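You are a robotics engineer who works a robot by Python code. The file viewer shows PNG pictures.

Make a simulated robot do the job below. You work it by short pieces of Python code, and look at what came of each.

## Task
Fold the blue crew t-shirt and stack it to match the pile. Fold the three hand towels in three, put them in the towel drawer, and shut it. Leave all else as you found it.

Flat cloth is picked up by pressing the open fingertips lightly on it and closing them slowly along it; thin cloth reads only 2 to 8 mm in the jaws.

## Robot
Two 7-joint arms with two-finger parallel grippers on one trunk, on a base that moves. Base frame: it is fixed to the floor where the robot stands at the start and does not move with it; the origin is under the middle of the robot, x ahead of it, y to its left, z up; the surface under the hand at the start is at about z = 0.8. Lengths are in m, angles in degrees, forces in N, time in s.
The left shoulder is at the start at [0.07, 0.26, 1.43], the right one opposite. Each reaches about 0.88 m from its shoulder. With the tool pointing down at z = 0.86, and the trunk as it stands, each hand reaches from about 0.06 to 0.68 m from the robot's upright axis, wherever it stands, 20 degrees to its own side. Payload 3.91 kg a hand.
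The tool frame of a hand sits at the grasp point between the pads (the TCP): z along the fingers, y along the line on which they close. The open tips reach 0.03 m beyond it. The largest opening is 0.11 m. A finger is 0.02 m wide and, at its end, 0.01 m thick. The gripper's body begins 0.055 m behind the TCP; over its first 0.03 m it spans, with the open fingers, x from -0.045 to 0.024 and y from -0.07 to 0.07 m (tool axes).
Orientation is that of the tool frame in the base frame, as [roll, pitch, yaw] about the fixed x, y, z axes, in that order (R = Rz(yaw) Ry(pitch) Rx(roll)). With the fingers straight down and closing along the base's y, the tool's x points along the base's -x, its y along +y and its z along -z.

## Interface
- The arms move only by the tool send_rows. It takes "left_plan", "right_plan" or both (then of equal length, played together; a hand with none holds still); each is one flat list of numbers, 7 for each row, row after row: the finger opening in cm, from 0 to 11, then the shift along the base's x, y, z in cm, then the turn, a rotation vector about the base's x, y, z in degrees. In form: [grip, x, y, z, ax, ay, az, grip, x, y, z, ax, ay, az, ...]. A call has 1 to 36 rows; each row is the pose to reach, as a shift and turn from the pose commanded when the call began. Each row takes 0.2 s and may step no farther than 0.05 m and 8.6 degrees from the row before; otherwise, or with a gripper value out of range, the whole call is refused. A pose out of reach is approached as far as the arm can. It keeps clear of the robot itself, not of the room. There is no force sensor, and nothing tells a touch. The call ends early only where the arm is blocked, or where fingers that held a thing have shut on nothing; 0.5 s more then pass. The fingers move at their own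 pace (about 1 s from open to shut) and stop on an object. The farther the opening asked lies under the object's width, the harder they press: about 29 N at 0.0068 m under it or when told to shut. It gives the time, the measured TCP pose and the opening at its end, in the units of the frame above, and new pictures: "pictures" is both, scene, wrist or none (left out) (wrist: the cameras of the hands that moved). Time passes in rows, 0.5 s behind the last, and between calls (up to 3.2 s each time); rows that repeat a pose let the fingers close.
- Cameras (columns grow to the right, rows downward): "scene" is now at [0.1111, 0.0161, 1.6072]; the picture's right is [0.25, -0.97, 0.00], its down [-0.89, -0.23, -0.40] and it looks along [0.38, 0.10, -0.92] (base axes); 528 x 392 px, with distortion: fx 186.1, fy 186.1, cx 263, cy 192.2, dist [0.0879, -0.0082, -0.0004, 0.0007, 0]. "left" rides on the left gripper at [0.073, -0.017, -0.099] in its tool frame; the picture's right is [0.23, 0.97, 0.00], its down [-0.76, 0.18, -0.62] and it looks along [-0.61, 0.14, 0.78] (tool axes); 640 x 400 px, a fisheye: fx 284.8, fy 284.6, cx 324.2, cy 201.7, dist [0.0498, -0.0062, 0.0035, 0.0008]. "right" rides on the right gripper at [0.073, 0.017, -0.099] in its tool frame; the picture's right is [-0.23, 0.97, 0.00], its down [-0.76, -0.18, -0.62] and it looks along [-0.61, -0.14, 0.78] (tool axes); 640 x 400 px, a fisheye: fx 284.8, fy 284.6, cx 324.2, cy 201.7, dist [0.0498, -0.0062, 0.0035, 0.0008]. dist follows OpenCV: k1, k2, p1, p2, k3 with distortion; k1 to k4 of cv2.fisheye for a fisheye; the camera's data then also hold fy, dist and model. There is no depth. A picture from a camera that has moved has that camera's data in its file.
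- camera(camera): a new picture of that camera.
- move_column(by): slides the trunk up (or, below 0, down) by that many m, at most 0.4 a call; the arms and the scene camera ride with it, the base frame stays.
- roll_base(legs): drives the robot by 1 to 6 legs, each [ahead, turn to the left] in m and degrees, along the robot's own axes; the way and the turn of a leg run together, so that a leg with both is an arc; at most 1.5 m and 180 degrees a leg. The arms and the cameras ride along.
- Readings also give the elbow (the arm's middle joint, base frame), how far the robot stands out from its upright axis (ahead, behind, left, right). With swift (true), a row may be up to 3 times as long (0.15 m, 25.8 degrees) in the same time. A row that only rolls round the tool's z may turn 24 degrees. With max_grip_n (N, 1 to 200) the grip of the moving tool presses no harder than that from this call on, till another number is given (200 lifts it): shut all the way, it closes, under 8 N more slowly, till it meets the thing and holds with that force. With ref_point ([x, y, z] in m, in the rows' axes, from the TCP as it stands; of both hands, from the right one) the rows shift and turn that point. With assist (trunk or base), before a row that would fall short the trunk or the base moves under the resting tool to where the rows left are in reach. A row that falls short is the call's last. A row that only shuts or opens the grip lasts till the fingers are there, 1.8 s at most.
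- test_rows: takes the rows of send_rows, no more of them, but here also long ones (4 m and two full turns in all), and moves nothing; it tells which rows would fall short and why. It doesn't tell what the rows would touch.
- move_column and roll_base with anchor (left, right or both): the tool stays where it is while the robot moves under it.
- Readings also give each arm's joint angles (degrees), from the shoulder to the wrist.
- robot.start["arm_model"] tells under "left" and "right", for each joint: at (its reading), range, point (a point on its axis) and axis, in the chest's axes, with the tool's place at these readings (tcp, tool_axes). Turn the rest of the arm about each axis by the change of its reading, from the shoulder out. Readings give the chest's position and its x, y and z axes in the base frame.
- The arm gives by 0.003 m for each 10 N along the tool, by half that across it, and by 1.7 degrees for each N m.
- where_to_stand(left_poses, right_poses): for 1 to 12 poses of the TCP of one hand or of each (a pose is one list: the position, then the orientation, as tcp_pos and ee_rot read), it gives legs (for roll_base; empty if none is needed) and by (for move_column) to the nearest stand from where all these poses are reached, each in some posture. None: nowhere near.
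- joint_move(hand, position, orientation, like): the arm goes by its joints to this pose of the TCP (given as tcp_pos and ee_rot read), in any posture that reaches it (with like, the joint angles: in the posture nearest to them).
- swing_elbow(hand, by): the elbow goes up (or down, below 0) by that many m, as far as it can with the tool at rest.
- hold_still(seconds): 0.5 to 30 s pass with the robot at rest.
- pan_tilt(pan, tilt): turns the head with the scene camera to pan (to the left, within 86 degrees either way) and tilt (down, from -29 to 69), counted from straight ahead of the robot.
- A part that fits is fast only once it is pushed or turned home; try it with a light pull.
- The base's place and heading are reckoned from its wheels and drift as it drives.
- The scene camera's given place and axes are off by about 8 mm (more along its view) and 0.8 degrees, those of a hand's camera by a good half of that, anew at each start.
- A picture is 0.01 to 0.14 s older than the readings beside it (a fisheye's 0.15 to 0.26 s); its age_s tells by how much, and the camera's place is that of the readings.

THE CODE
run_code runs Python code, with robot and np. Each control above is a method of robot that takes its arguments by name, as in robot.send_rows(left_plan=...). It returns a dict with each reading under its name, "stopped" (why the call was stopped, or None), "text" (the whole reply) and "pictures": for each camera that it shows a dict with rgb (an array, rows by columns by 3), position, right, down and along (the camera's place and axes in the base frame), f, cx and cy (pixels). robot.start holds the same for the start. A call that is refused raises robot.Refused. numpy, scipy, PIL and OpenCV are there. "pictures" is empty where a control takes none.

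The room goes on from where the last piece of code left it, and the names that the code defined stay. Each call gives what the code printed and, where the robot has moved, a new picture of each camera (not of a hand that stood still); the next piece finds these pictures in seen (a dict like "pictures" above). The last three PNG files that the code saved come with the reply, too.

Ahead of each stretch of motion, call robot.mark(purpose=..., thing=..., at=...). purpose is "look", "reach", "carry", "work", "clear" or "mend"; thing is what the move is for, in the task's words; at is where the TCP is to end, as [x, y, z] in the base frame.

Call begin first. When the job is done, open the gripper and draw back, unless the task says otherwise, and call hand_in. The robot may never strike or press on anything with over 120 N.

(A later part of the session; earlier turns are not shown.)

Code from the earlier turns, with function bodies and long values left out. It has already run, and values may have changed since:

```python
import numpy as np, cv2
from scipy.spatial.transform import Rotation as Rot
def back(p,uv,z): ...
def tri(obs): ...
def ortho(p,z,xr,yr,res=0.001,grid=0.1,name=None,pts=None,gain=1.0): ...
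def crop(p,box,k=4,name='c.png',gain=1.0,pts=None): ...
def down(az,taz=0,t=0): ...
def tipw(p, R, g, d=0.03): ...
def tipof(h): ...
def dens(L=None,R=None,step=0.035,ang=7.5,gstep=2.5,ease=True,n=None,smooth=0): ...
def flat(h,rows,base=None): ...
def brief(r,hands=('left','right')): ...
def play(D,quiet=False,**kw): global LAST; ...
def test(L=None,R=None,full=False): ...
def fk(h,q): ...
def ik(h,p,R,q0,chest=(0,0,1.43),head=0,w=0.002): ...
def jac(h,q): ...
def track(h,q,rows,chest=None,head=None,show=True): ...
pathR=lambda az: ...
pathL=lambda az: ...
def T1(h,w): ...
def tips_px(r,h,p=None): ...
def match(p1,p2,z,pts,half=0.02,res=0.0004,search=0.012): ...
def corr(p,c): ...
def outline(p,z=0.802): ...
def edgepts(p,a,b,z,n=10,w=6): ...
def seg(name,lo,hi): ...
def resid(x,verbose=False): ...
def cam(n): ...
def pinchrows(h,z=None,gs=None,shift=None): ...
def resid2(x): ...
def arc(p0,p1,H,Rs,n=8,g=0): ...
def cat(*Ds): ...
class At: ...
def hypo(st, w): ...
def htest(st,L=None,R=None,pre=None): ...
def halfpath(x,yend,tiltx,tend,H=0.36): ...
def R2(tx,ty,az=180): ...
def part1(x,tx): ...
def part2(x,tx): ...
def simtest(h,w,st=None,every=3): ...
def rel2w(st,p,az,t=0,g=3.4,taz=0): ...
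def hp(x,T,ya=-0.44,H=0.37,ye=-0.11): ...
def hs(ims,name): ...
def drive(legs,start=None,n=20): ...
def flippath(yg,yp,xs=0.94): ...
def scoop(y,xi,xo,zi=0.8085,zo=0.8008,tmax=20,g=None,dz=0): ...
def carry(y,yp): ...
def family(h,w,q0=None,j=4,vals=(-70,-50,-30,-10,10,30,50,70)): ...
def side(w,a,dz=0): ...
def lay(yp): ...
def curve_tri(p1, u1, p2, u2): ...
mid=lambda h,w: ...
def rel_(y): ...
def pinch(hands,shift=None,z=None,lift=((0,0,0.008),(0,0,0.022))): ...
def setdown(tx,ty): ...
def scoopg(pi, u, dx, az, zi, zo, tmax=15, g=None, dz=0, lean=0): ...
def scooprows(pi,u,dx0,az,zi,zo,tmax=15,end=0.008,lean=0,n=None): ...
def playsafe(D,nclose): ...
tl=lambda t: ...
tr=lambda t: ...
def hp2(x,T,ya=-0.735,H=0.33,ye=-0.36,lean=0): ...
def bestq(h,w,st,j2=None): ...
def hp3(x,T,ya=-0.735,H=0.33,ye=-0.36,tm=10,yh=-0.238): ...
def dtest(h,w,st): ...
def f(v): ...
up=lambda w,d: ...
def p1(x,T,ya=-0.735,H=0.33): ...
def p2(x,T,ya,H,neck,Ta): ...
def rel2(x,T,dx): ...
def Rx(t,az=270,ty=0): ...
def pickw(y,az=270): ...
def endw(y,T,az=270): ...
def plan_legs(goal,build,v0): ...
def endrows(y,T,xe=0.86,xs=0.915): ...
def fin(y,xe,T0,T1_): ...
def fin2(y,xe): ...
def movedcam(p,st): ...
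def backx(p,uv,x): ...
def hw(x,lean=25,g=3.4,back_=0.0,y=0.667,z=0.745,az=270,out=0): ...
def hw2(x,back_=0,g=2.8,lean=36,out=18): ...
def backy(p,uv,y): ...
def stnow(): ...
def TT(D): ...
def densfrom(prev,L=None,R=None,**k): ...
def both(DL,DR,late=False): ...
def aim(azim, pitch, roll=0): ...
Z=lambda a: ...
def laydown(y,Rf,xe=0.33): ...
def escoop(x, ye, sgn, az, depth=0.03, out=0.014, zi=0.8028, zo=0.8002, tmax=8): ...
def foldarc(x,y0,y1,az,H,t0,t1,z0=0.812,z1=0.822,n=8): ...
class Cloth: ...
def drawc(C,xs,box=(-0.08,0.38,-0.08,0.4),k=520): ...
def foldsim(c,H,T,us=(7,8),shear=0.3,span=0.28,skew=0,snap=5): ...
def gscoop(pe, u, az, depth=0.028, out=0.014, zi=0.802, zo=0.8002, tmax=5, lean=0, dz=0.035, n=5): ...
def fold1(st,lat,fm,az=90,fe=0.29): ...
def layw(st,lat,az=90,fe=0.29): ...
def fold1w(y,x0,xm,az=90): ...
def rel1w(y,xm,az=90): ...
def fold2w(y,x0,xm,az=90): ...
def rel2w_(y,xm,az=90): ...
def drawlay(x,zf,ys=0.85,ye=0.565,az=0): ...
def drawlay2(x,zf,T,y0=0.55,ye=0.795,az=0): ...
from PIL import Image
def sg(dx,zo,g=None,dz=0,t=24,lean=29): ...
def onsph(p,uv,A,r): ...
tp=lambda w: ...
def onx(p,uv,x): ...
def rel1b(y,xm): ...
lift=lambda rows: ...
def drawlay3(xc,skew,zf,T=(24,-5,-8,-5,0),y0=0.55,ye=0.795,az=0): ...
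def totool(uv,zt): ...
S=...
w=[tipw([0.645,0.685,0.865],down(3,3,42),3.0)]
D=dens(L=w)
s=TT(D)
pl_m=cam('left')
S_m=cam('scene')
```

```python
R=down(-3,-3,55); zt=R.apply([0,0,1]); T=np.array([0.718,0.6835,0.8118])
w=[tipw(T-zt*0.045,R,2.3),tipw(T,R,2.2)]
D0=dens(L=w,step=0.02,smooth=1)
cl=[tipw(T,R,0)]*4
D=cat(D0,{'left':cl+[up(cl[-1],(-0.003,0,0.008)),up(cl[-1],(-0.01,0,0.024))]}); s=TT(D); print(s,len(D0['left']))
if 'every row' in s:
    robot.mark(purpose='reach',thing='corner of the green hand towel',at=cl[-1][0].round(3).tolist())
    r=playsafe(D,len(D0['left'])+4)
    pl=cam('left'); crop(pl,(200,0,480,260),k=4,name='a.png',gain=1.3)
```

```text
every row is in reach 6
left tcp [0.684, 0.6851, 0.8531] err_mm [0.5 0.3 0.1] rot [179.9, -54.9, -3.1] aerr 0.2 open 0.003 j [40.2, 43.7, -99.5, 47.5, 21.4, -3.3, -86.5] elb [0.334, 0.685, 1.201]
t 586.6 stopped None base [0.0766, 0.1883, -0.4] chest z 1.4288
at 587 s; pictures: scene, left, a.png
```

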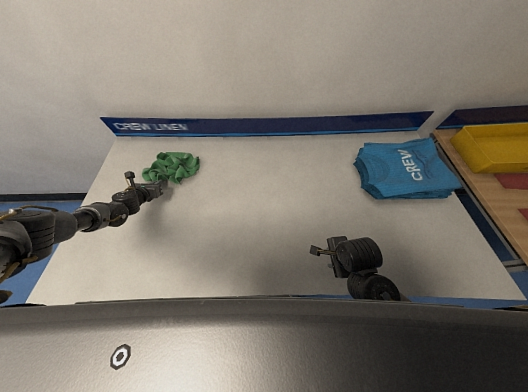

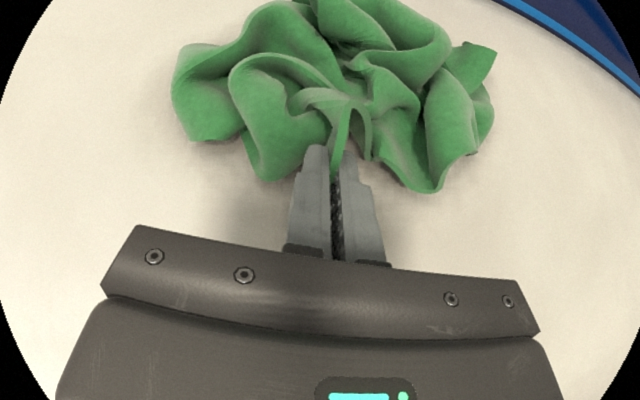

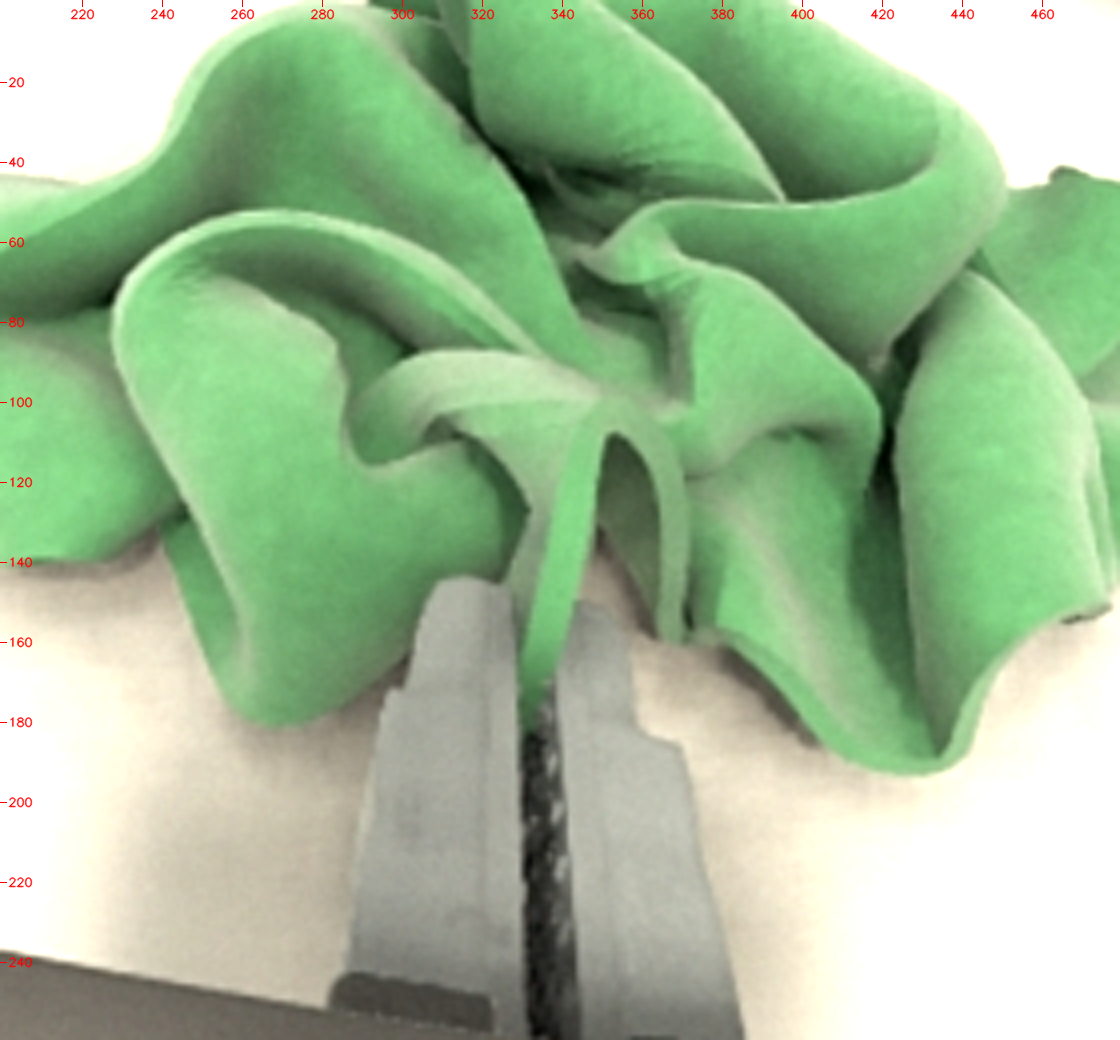

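```python
st=stnow()
w=[tipw([0.68,0.655,0.92],down(10,0,48),0),tipw([0.63,0.54,1.06],down(38,10,38),0),tipw([0.58,0.38,1.105],down(56,5,32),0),rel2w(st,[0.445,-0.04,1.105],65,28,0,0)]
D=dens(L=w,smooth=1); s=TT(D); print(s,len(D['left']),w[-1][0])
if 'every row' in s:
    robot.mark(purpose='carry',thing='green hand towel',at=w[-1][0].round(3).tolist())
    r=play(D)
```

```text
every row is in reach 21 [0.5072 0.1453 1.1315]
left tcp [0.5075, 0.1448, 1.1316] err_mm [ 0.3 -0.5  0.1] rot [154.5, -11.4, 67.2] aerr 0.2 open 0.0029 j [103.8, -17.5, -116.6, 111.8, -74.0, -20.6, 104.4] elb [0.492, 0.305, 1.5]
t 591.2 stopped None base [0.0766, 0.1883, -0.4] chest z 1.4293
at 591 s; pictures: scene, left
```

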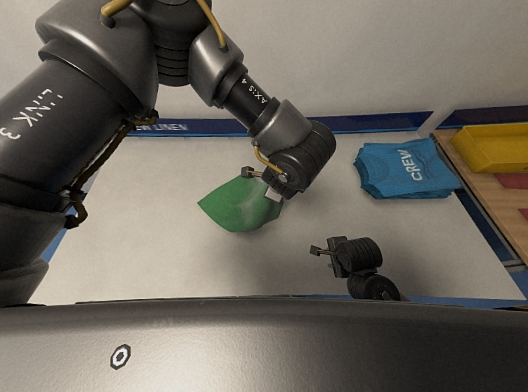

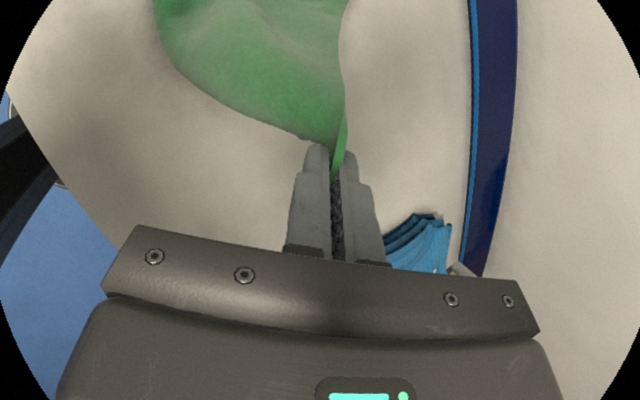

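```python
S=cam('scene'); pl=cam('left'); crop(S,(170,140,330,270),k=7,name='a.png',gain=1.4); print(tipof('left'))
```

```text
[0.5213 0.1452 1.105 ]
at 593 s; pictures: a.png
```

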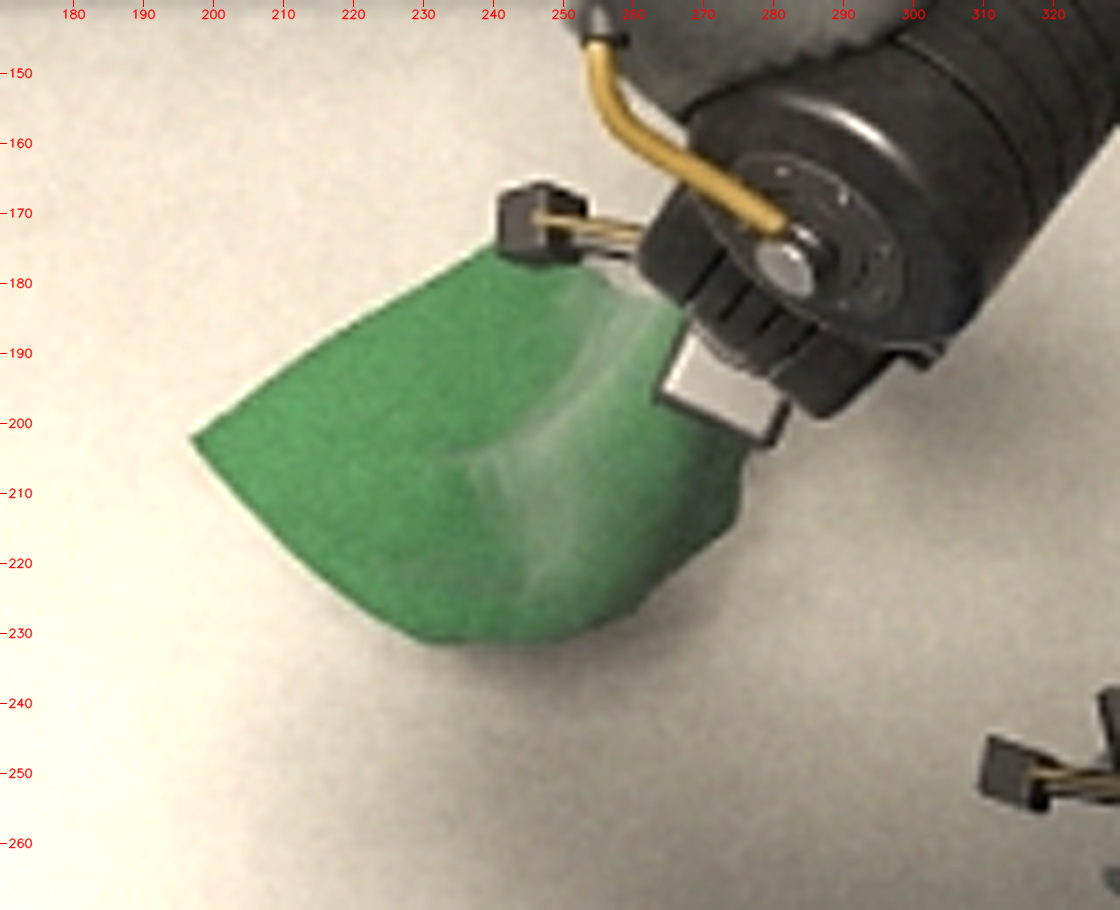

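```python
st=stnow()
for az in (5,15):
    w=[rel2w(st,[0.44,-0.05,1.105],az,28,0,0)]
    D=dens(L=w,ang=6.5); s=TT(D); print(az,s,len(D['left']))
    if 'every row' in s: break
if 'every row' in s:
    robot.mark(purpose='work',thing='green hand towel: turn its free corner to the right hand',at=w[-1][0].round(3).tolist())
    r=play(D)
```

```text
5 every row is in reach 11
left tcp [0.5021, 0.1355, 1.1317] err_mm [-0.1  0.2  0.2] rot [177.6, -27.7, 5.0] aerr 0.3 open 0.0029 j [107.0, -20.9, -119.3, 111.3, -69.6, -18.4, 46.0] elb [0.4799, 0.285, 1.516]
t 596.2 stopped None base [0.0766, 0.1883, -0.4] chest z 1.4294
at 596 s; pictures: scene, left
```

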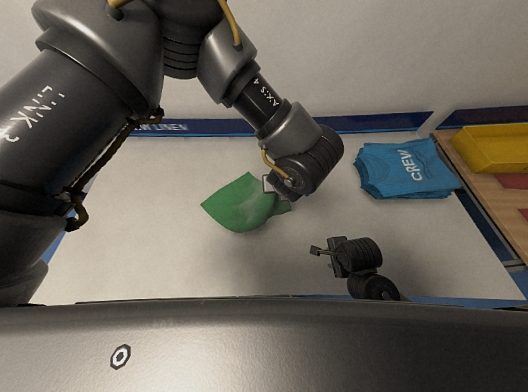

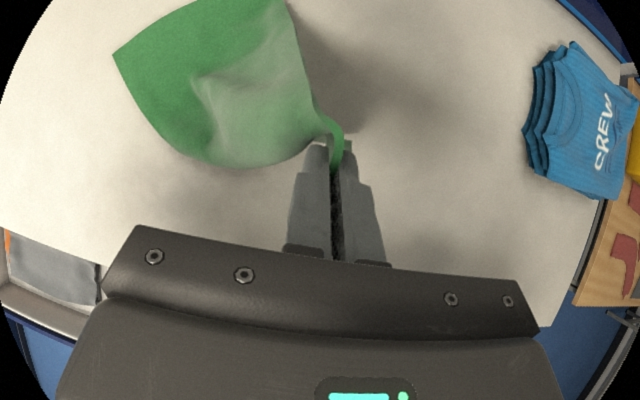

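```python
S=cam('scene'); pl=cam('left'); crop(S,(170,140,330,270),k=7,name='a.png',gain=1.4); print(tipof('left')); Image.fromarray(pl['rgb']).save('b.png')
```

```text
[0.5162 0.1352 1.105 ]
at 598 s; pictures: a.png, b.png
```

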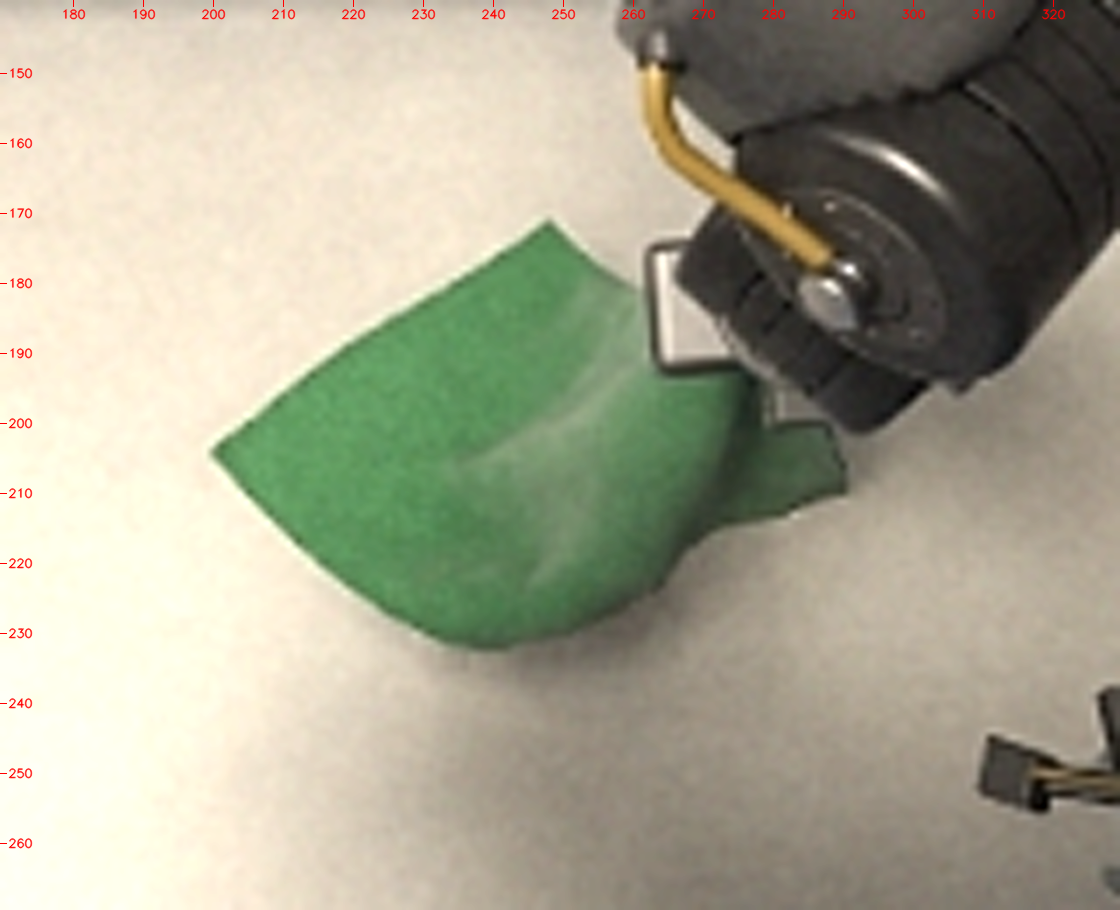

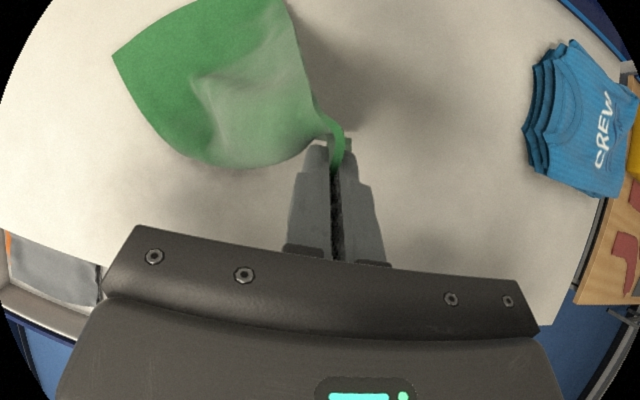

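```python
crop(S,(255,180,305,230),k=20,name='a.png',gain=1.7)
crop(pl,(270,80,400,200),k=8,name='b.png',gain=1.3)
A=tipof('left')
for uv in [(290.5,210),(287,200),(279,200),(280,213),(271,215),(264,224),(248,171),(200,204)]:
    print(uv,[back(S,uv,z)[:2].round(3) for z in (0.80,0.83)], round(float(np.linalg.norm(back(S,uv,0.805)-A)),3), onsph(S,uv,A,0.285).round(3))
```

```text
(290.5, 210) [array([0.571, 0.06 ]), array([0.557, 0.064])] 0.314 [[0.556 0.065 0.832]]
(287, 200) [array([0.623, 0.072]), array([0.608, 0.077])] 0.324 [[0.603 0.078 0.84 ]]
(279, 200) [array([0.624, 0.111]), array([0.608, 0.114])] 0.319 [[0.605 0.114 0.835]]
(280, 213) [array([0.555, 0.11 ]), array([0.542, 0.112])] 0.303 [[0.546 0.112 0.822]]
(271, 215) [array([0.546, 0.152]), array([0.533, 0.153])] 0.302 [[0.537 0.153 0.821]]
(264, 224) [array([0.502, 0.184]), array([0.491, 0.184])] 0.304 [[0.493 0.184 0.825]]
(248, 171) [array([0.797, 0.267]), array([0.775, 0.264])] 0.429 [[0.704 0.255 0.927]]
(200, 204) [array([0.604, 0.487]), array([0.589, 0.476])] 0.469 [[0.496 0.406 1.018]]
at 598 s; pictures: a.png, b.png
```

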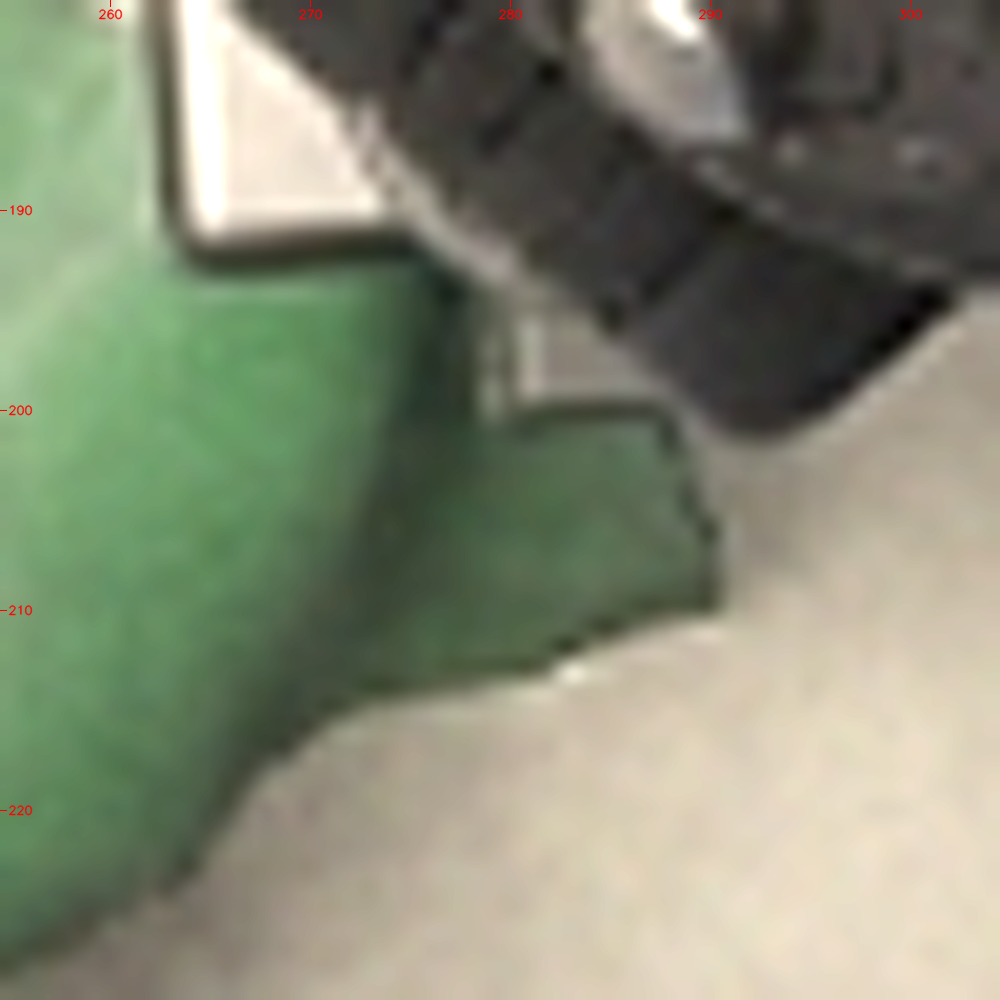

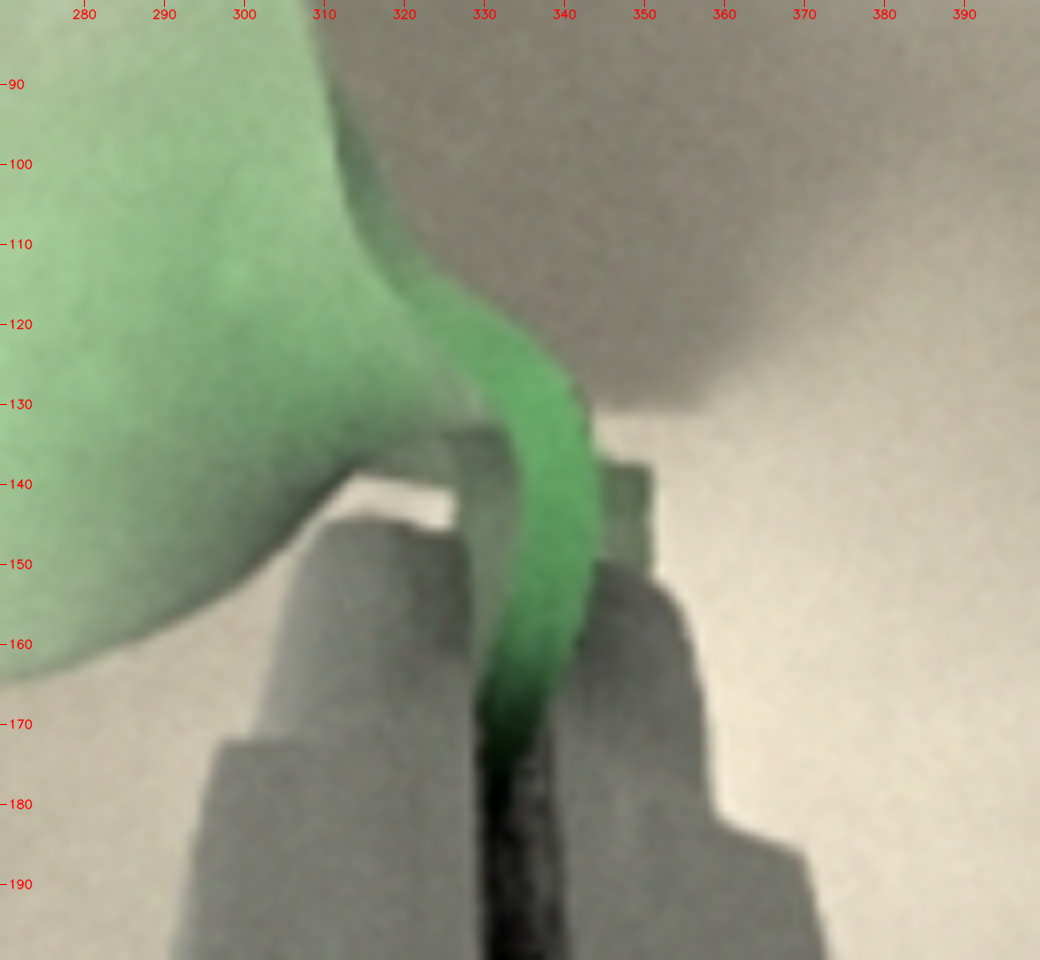

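```python
print(tri([(S,(290.5,210)),(pl,(351,138))]))
wl=[tipw(p,down(az,0,28),0) for p,az in (([0.519,0.136,1.084],5),([0.539,0.145,1.065],8),([0.567,0.168,1.042],14),([0.595,0.205,1.012],22),([0.618,0.245,0.982],30))]
DL=dens(L=wl,step=0.017)
DR=dens(R=[tipw([0.47,0.0,0.885],down(84,0,5),4.0),tipw([0.565,0.065,0.865],down(68,0,3),4.3)],step=0.034,smooth=1)
DL={'left':DL['left']+[DL['left'][-1]]*2}
D=both(DL,DR,late=True); s=TT(D); print(s,len(DL['left']),len(DR['right']))
if 'every row' in s:
    robot.mark(purpose='work',thing='green hand towel: lay its second corner flat',at=wl[-1][0].round(3).tolist())
    r=play(D)
```

```text
(array([0.5568, 0.0648, 0.8301]), [[-0.1, 0.0], [0.2, 0.0]])
every row is in reach 15 9
left tcp [0.6036, 0.2455, 1.0085] err_mm [-0.3  0.5  0. ] rot [165.4, -23.9, 33.2] aerr 0.3 open 0.0029 j [87.3, 1.5, -126.0, 97.2, -57.2, -34.6, 35.7] elb [0.525, 0.429, 1.391]
right tcp [0.5638, 0.0656, 0.895] err_mm [0.4 0.6 0. ] rot [177.1, -1.2, 68.1] aerr 0.2 open 0.0418 j [16.1, -3.0, -30.8, 82.0, 41.0, -96.3, 101.6] elb [0.276, -0.039, 1.073]
t 601.4 stopped None base [0.0766, 0.1883, -0.4] chest z 1.4276
at 601 s; pictures: scene, right, left
```

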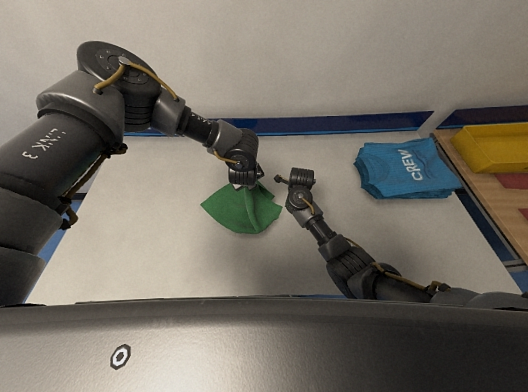

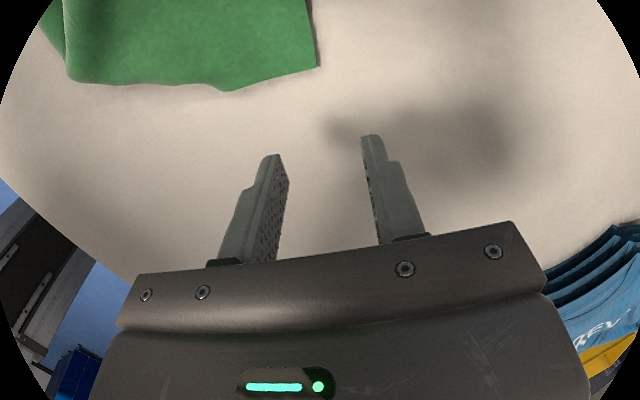

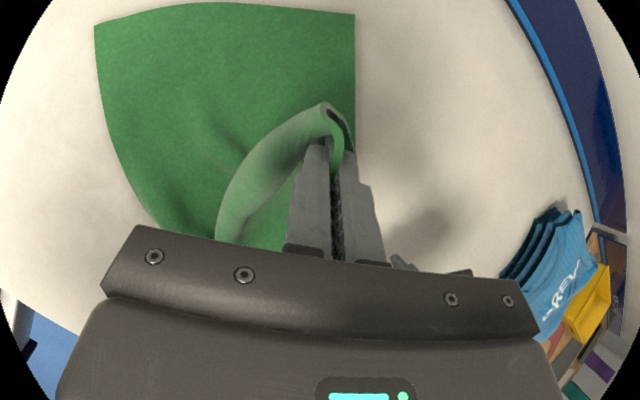

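```python
S=cam('scene'); crop(S,(190,140,330,260),k=8,name='a.png',gain=1.5); pr=cam('right'); crop(pr,(160,0,460,260),k=4,name='b.png',gain=1.3)
```

```text
at 601 s; pictures: a.png, b.png
```

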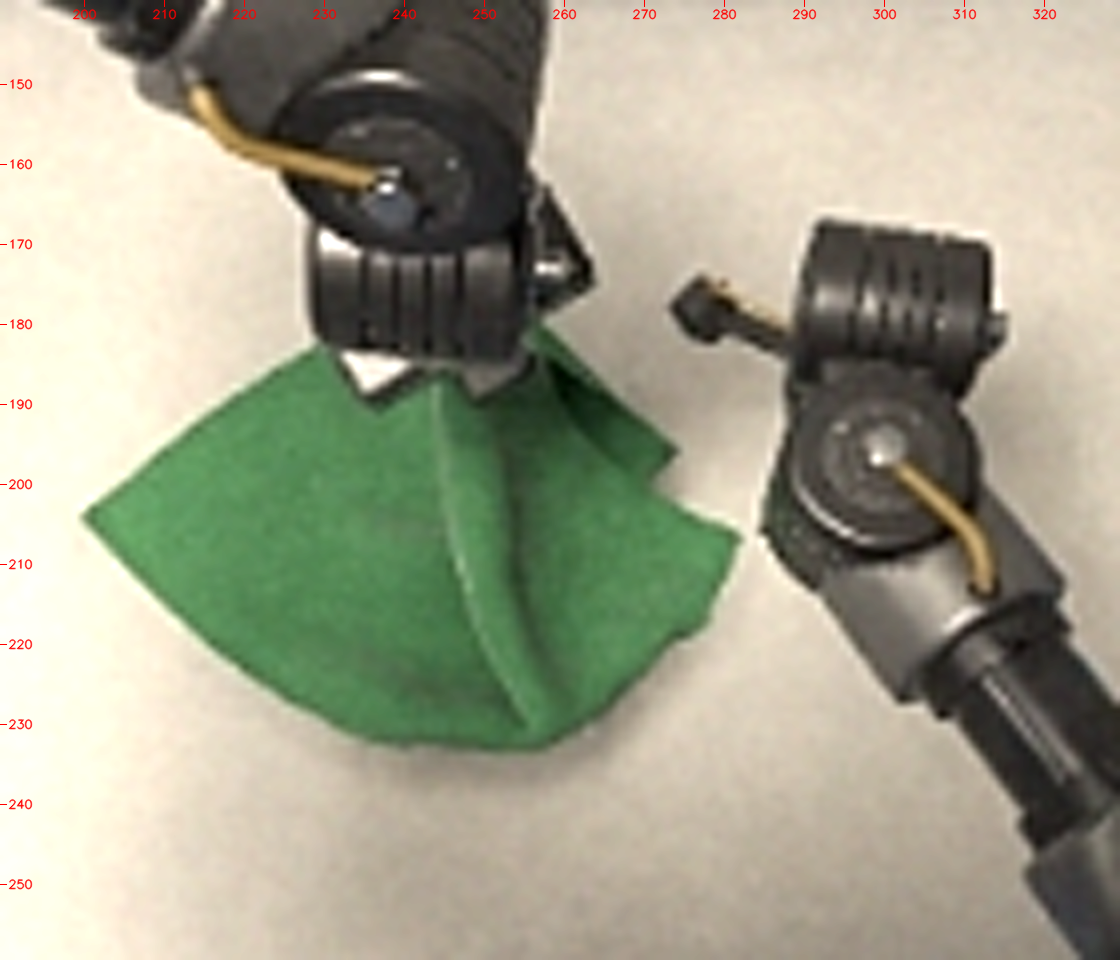

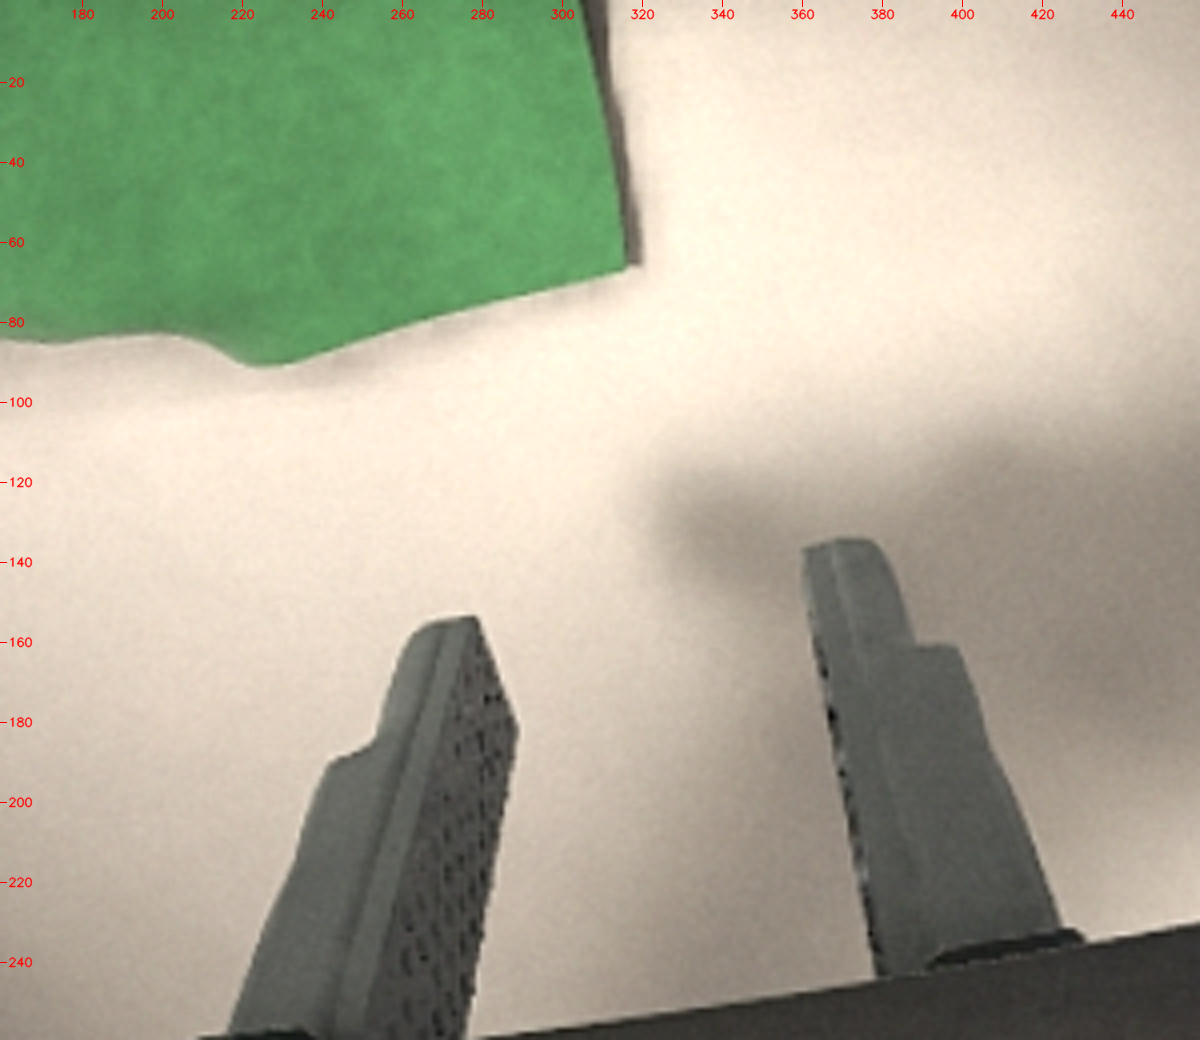

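```python
Bc=back(pr,(316,66.5),0.804)[:2]; e=back(pr,(310,25),0.805)[:2]-Bc; aze=np.degrees(np.arctan2(e[1],e[0])); print(Bc,aze,tri([(S,(282,206.7)),(pr,(316,66.5))]))
pe=Bc+0.016*e/np.linalg.norm(e)
pre,dn,rows=gscoop(pe,aze-90,aze,depth=0.026,out=0.014)
D0=dens(R=[pre,dn],step=0.02,smooth=1)
D=cat(D0,{'right':rows+[up(rows[-1],(0,0,0.008)),up(rows[-1],(0,0,0.022))]}); s=TT(D); print(len(D0['right']),s)
if 'every row' in s:
    robot.mark(purpose='reach',thing='second corner of the green hand towel',at=rows[-1][0].round(3).tolist())
    r=playsafe(D,len(D0['right'])+len(rows))
    pr=cam('right'); crop(pr,(180,0,460,260),k=4,name='b.png',gain=1.3)
```

```text
[0.5857 0.0996] 62.15899039969619 (array([0.5857, 0.0992, 0.8021]), [[-0.0, 0.0], [0.3, -0.0]])
6 every row is in reach
right tcp [0.574, 0.1232, 0.8525] err_mm [-0.7 -0.3 -0.2] rot [-175.0, -0.3, 62.3] aerr 0.3 open 0.0021 j [21.6, -9.5, -14.5, 62.3, -23.3, -88.8, 157.9] elb [0.31, -0.004, 1.094]
t 607.2 stopped None base [0.0766, 0.1883, -0.4] chest z 1.4288
at 607 s; pictures: scene, right, b.png
```

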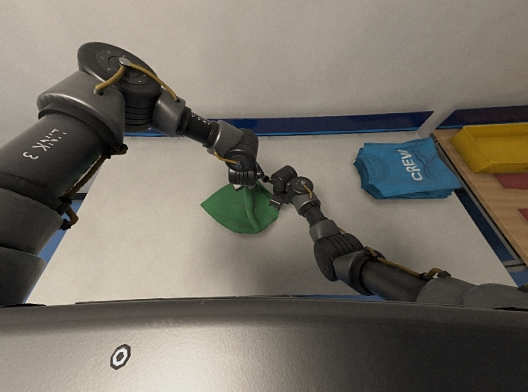

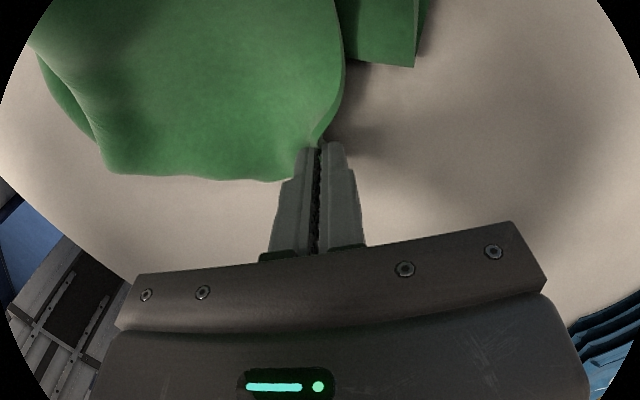

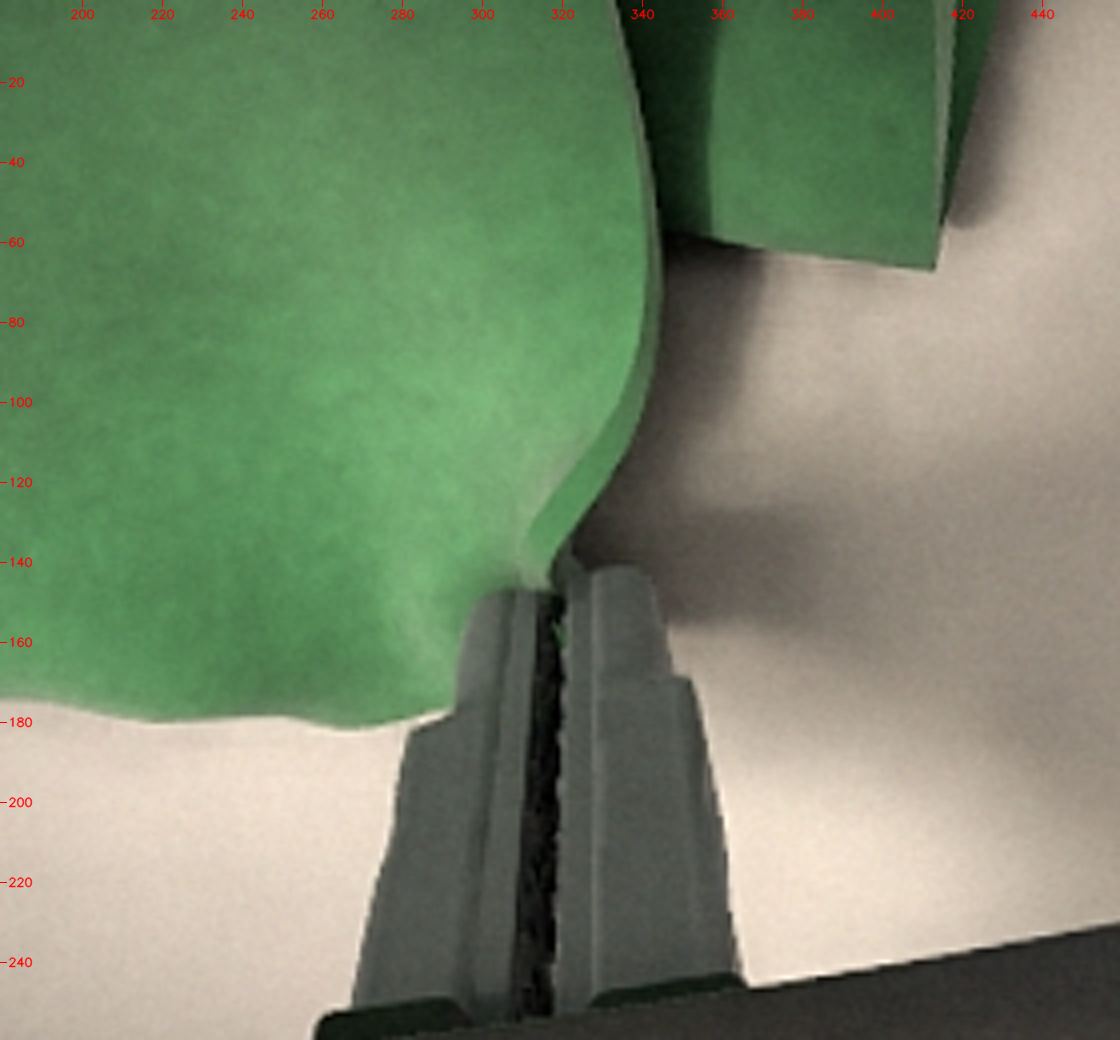

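```python
def inw(w,th):
    p,R,g=w; tip=p+R.apply([0,0,0.03]); R2_=R*Rot.from_euler('y',-th,degrees=True); return tipw(tip,R2_,g)
stL=(0.033,0.188,0,0); hw_=0.126; th=30
WL=[inw(tipw([0.61,0.29,1.01],down(55,0,30),0),8),inw(rel2w(stL,[0.575,hw_,1.12],85,44,0),22),inw(rel2w(stL,[0.64,hw_,1.33],90,70,0),th)]
WR=[tipw([0.585,0.10,0.93],down(76,0,14),0),rel2w(stL,[0.575,-hw_,1.11],90,44,0),rel2w(stL,[0.64,-hw_,1.33],90,70,0)]
D=dens(L=WL,R=WR,smooth=1); print(len(D['left']),TT(D))
print([round(float(np.linalg.norm(tp(a)-tp(b))),3) for a,b in zip(D['left'],D['right'])])
for th in (30,20):
    D2=densfrom(D,L=[inw(w,th) for w in layw(stL,hw_)],R=layw(stL,-hw_)); print(len(D2['left']),TT(cat(D,D2)))
    D3=densfrom(D2,L=[inw(w,th) for w in fold1w(0.188+hw_,0.323,0.605)],R=fold1w(0.188-hw_,0.323,0.605)); print(TT(cat(D,D2,D3)))
```

```text
16 every row is in reach
[0.202, 0.199, 0.201, 0.207, 0.213, 0.221, 0.229, 0.239, 0.247, 0.252, 0.252, 0.252, 0.252, 0.252, 0.252, 0.252]
25 right hand would fall short: row 32, 33, 34, 35, 36 (row 32: joint 5, 7 at its end (1 is at the shoulder); short by 0.012 m and 1.0 degrees; another posture of the arm reaches the last pose; with assist the robot looks for a place from which the rows are in reach)
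right hand would fall short: row 26, 27, 28, 29 (row 26: joint 5, 7 at its end (1 is at the shoulder); short by 0.043 m and 4.0 degrees; another posture of the arm reaches the last pose; with assist the robot looks for a place from which the rows are in reach)
25 right hand would fall short: row 32, 33, 34, 35, 36 (row 32: joint 5, 7 at its end (1 is at the shoulder); short by 0.012 m and 1.0 degrees; another posture of the arm reaches the last pose; with assist the robot looks for a place from which the rows are in reach)
right hand would fall short: row 26, 27, 28, 29 (row 26: joint 5, 7 at its end (1 is at the shoulder); short by 0.043 m and 4.0 degrees; another posture of the arm reaches the last pose; with assist the robot looks for a place from which the rows are in reach)
at 607 s; pictures: scene
```

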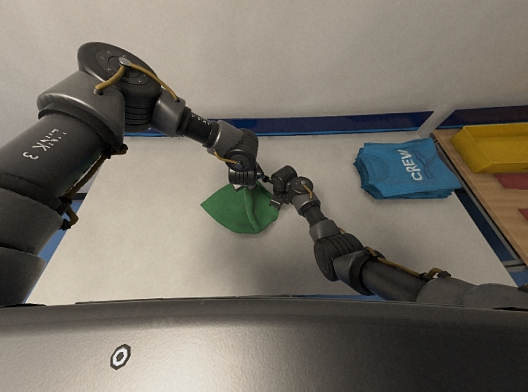

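```python
th=30
for x0,yc,azr in ((0.033,0.168,90),(0.033,0.148,90),(0.033,0.188,100),(0.045,0.175,90),(0.045,0.188,96),(0.033,0.175,96)):
    stL=(x0,yc,0,0)
    WL=[inw(tipw([0.61,0.28,1.01],down(55,0,30),0),8),inw(rel2w(stL,[0.575,hw_,1.12],85,44,0),22),inw(rel2w(stL,[0.64,hw_,1.33],90,70,0),th)]
    WR=[tipw([0.585,0.09,0.93],down(76,0,14),0),rel2w(stL,[0.575,-hw_,1.11],azr,44,0),rel2w(stL,[0.64,-hw_,1.33],azr,70,0)]
    D=dens(L=WL,R=WR,smooth=1)
    D2=densfrom(D,L=[inw(w,th) for w in layw(stL,hw_)],R=layw(stL,-hw_,az=azr))
    D3=densfrom(D2,L=[inw(w,th) for w in fold1w(yc+hw_,x0+0.29,x0+0.573)],R=fold1w(yc-hw_,x0+0.29,x0+0.573,az=azr)); print(x0,yc,azr,TT(cat(D,D2))[:110],'|',TT(cat(D,D2,D3))[:110])
```

```text
0.033 0.168 90 right hand would fall short: row 33, 34, 35, 36 (row 33: joint 5, 7 at its end (1 is at the shoulder); short b | right hand would fall short: row 26, 27, 28 (row 26: joint 5, 7 at its end (1 is at the shoulder); short by 0.
0.033 0.148 90 right hand would fall short: row 33, 34, 35 (row 33: joint 5, 7 at its end (1 is at the shoulder); short by 0. | right hand would fall short: row 27, 28 (row 27: joint 5, 7 at its end (1 is at the shoulder); short by 0.024 
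0.033 0.188 100 every row is in reach | every row is in reach
0.045 0.175 90 right hand would fall short: row 33, 34 (row 33: joint 5, 7 at its end (1 is at the shoulder); short by 0.056  | right hand would fall short: row 26, 27 (row 26: joint 5, 7 at its end (1 is at the shoulder); short by 0.013 
0.045 0.188 96 every row is in reach | every row is in reach
0.033 0.175 96 right hand would fall short: row 33, 34 (row 33: joint 5, 7 at its end (1 is at the shoulder); short by 0.035  | right hand would fall short: row 27, 28 (row 27: joint 5, 7 at its end (1 is at the shoulder); short by 0.035
at 607 s; pictures: scene
```

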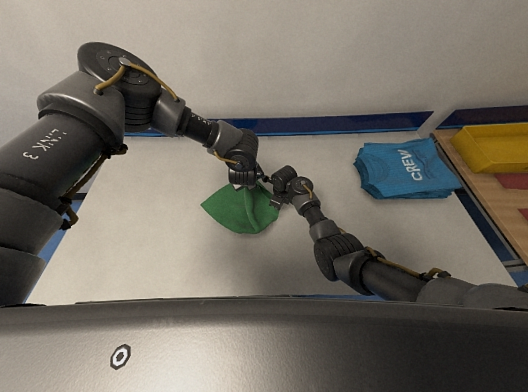

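```python
stL=(0.036,0.188,0,0); azr=100
WL=[inw(tipw([0.61,0.28,1.01],down(55,0,30),0),8),inw(rel2w(stL,[0.575,hw_,1.12],85,44,0),22),inw(rel2w(stL,[0.64,hw_,1.335],90,70,0),th)]
WR=[tipw([0.585,0.09,0.93],down(78,0,14),0),rel2w(stL,[0.575,-hw_,1.11],azr,44,0),rel2w(stL,[0.64,-hw_,1.335],azr,70,0)]
D=dens(L=WL,R=WR,smooth=1); s=TT(D); print(s)
if 'every row' in s:
    robot.mark(purpose='work',thing='green hand towel: hang it out flat',at=WL[-1][0].round(3).tolist())
    r=play(D)
```

```text
every row is in reach
left tcp [0.6516, 0.3289, 1.3439] err_mm [ 0.  -0.1  0. ] rot [107.7, 10.1, 61.5] aerr 0.3 open 0.003 j [97.8, 49.7, -100.0, 130.2, -20.1, -45.1, 30.8] elb [0.414, 0.714, 1.461]
right tcp [0.6465, 0.0624, 1.3458] err_mm [-1.3  0.4  0.5] rot [110.4, 9.4, 93.9] aerr 0.4 open 0.0021 j [40.0, 4.2, -23.7, 130.4, -35.0, -103.4, 136.7] elb [0.41, -0.09, 1.158]
t 610.8 stopped None base [0.0766, 0.1883, -0.4] chest z 1.4296
at 611 s; pictures: scene, right, left
```

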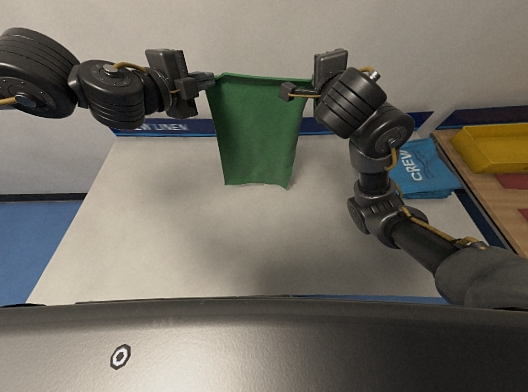

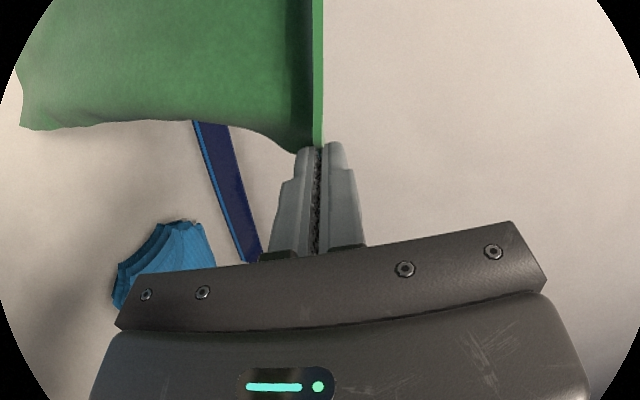

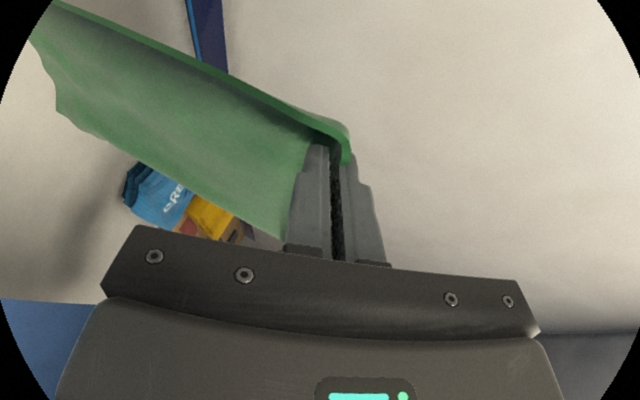

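```python
S=cam('scene'); crop(S,(190,60,340,215),k=7,name='a.png',gain=1.4); pr=cam('right'); pl=cam('left')
hs([pl['rgb'],pr['rgb']],'b.png')
```

```text
at 613 s; pictures: a.png, b.png
```

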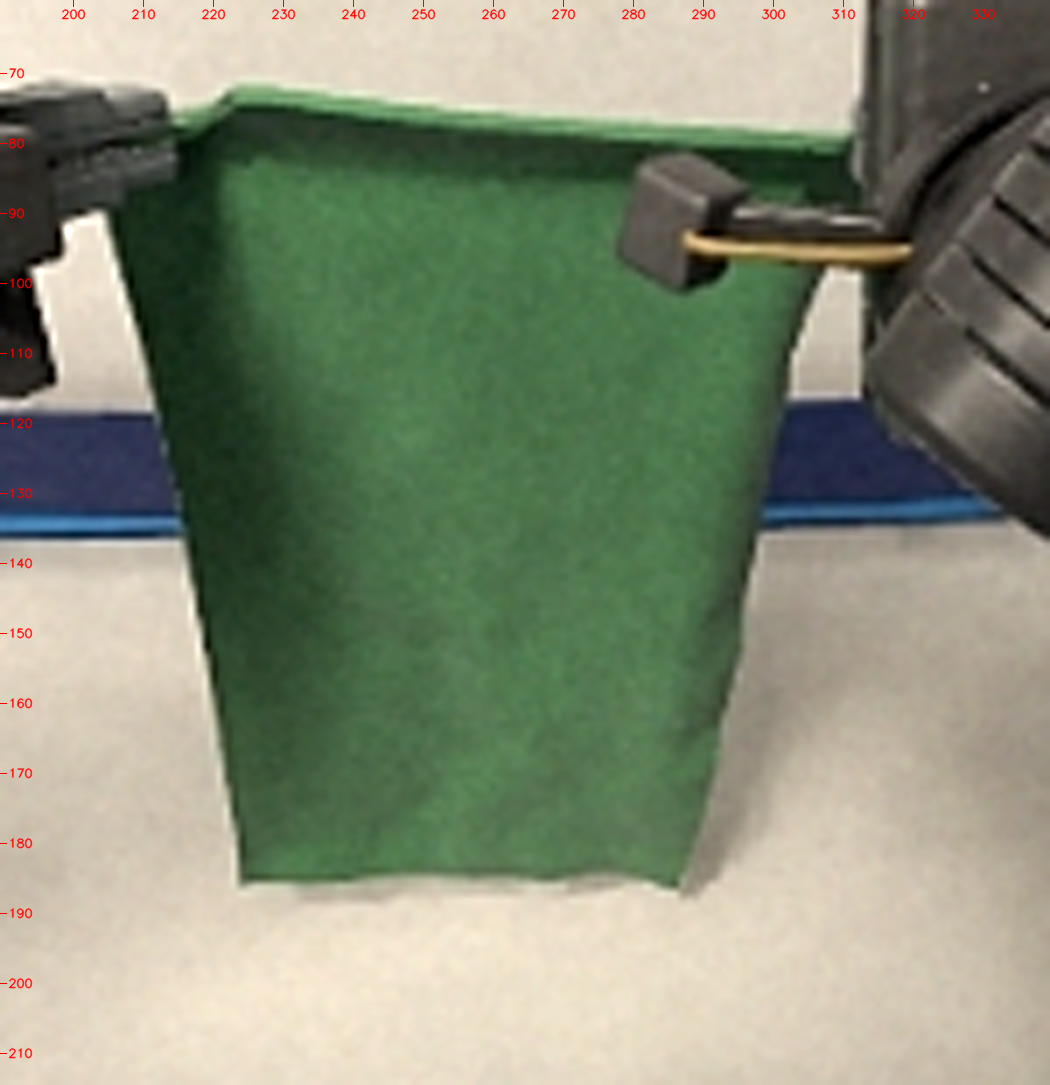

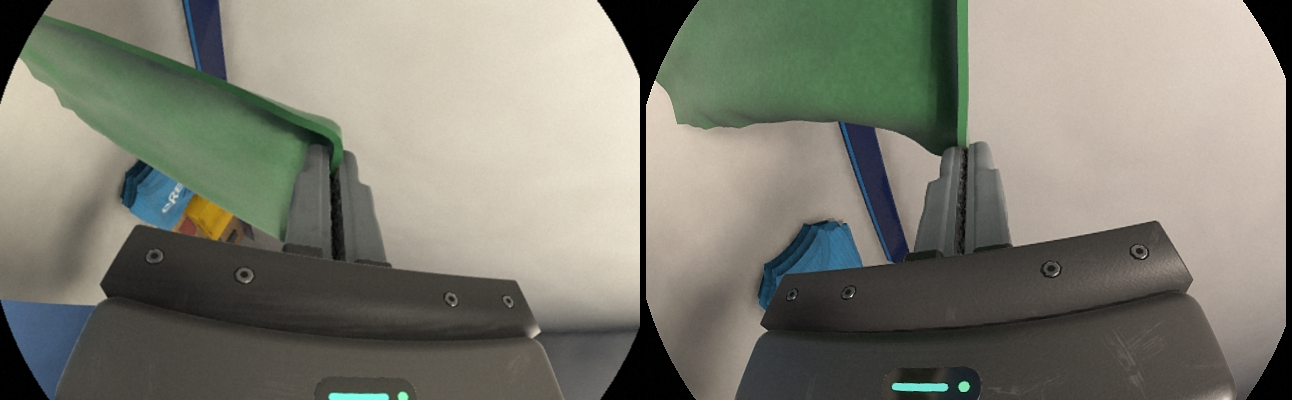

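```python
hw_=0.122
WL=[inw(w,th) for w in layw(stL,hw_)]; WR=layw(stL,-hw_,az=azr)
D=dens(L=WL,R=WR); s=TT(D); print(len(D['left']),s)
D3=densfrom(D,L=[inw(w,th) for w in fold1w(0.188+hw_,0.326,0.606)],R=fold1w(0.188-hw_,0.326,0.606,az=azr),smooth=1); s2=TT(cat(D,D3)); print(s2)
if 'every row' in s and 'every row' in s2:
    robot.mark(purpose='work',thing='green hand towel: lay it out flat',at=WL[-1][0].round(3).tolist())
    r=play(D)
    S=cam('scene'); ortho(S,0.803,(0.2,0.9),(-0.1,0.5),res=0.0007,grid=0.05,name='a.png',gain=1.4)
```

```text
25 every row is in reach
every row is in reach
left tcp [0.3197, 0.3252, 0.887] err_mm [-0.   0.2 -0.2] rot [163.8, 29.1, 82.2] aerr 0.3 open 0.0029 j [38.4, 44.5, -117.0, 119.2, 7.5, -41.4, 14.0] elb [0.317, 0.691, 1.194]
right tcp [0.3183, 0.0652, 0.8911] err_mm [-0.4 -0.8 -0. ] rot [166.0, 2.5, 100.0] aerr 0.4 open 0.0021 j [4.5, 29.0, -70.6, 120.3, -5.5, -89.7, 158.2] elb [0.182, -0.232, 1.086]
t 620.9 stopped None base [0.0766, 0.1883, -0.4] chest z 1.4294
at 621 s; pictures: scene, right, left, a.png
```

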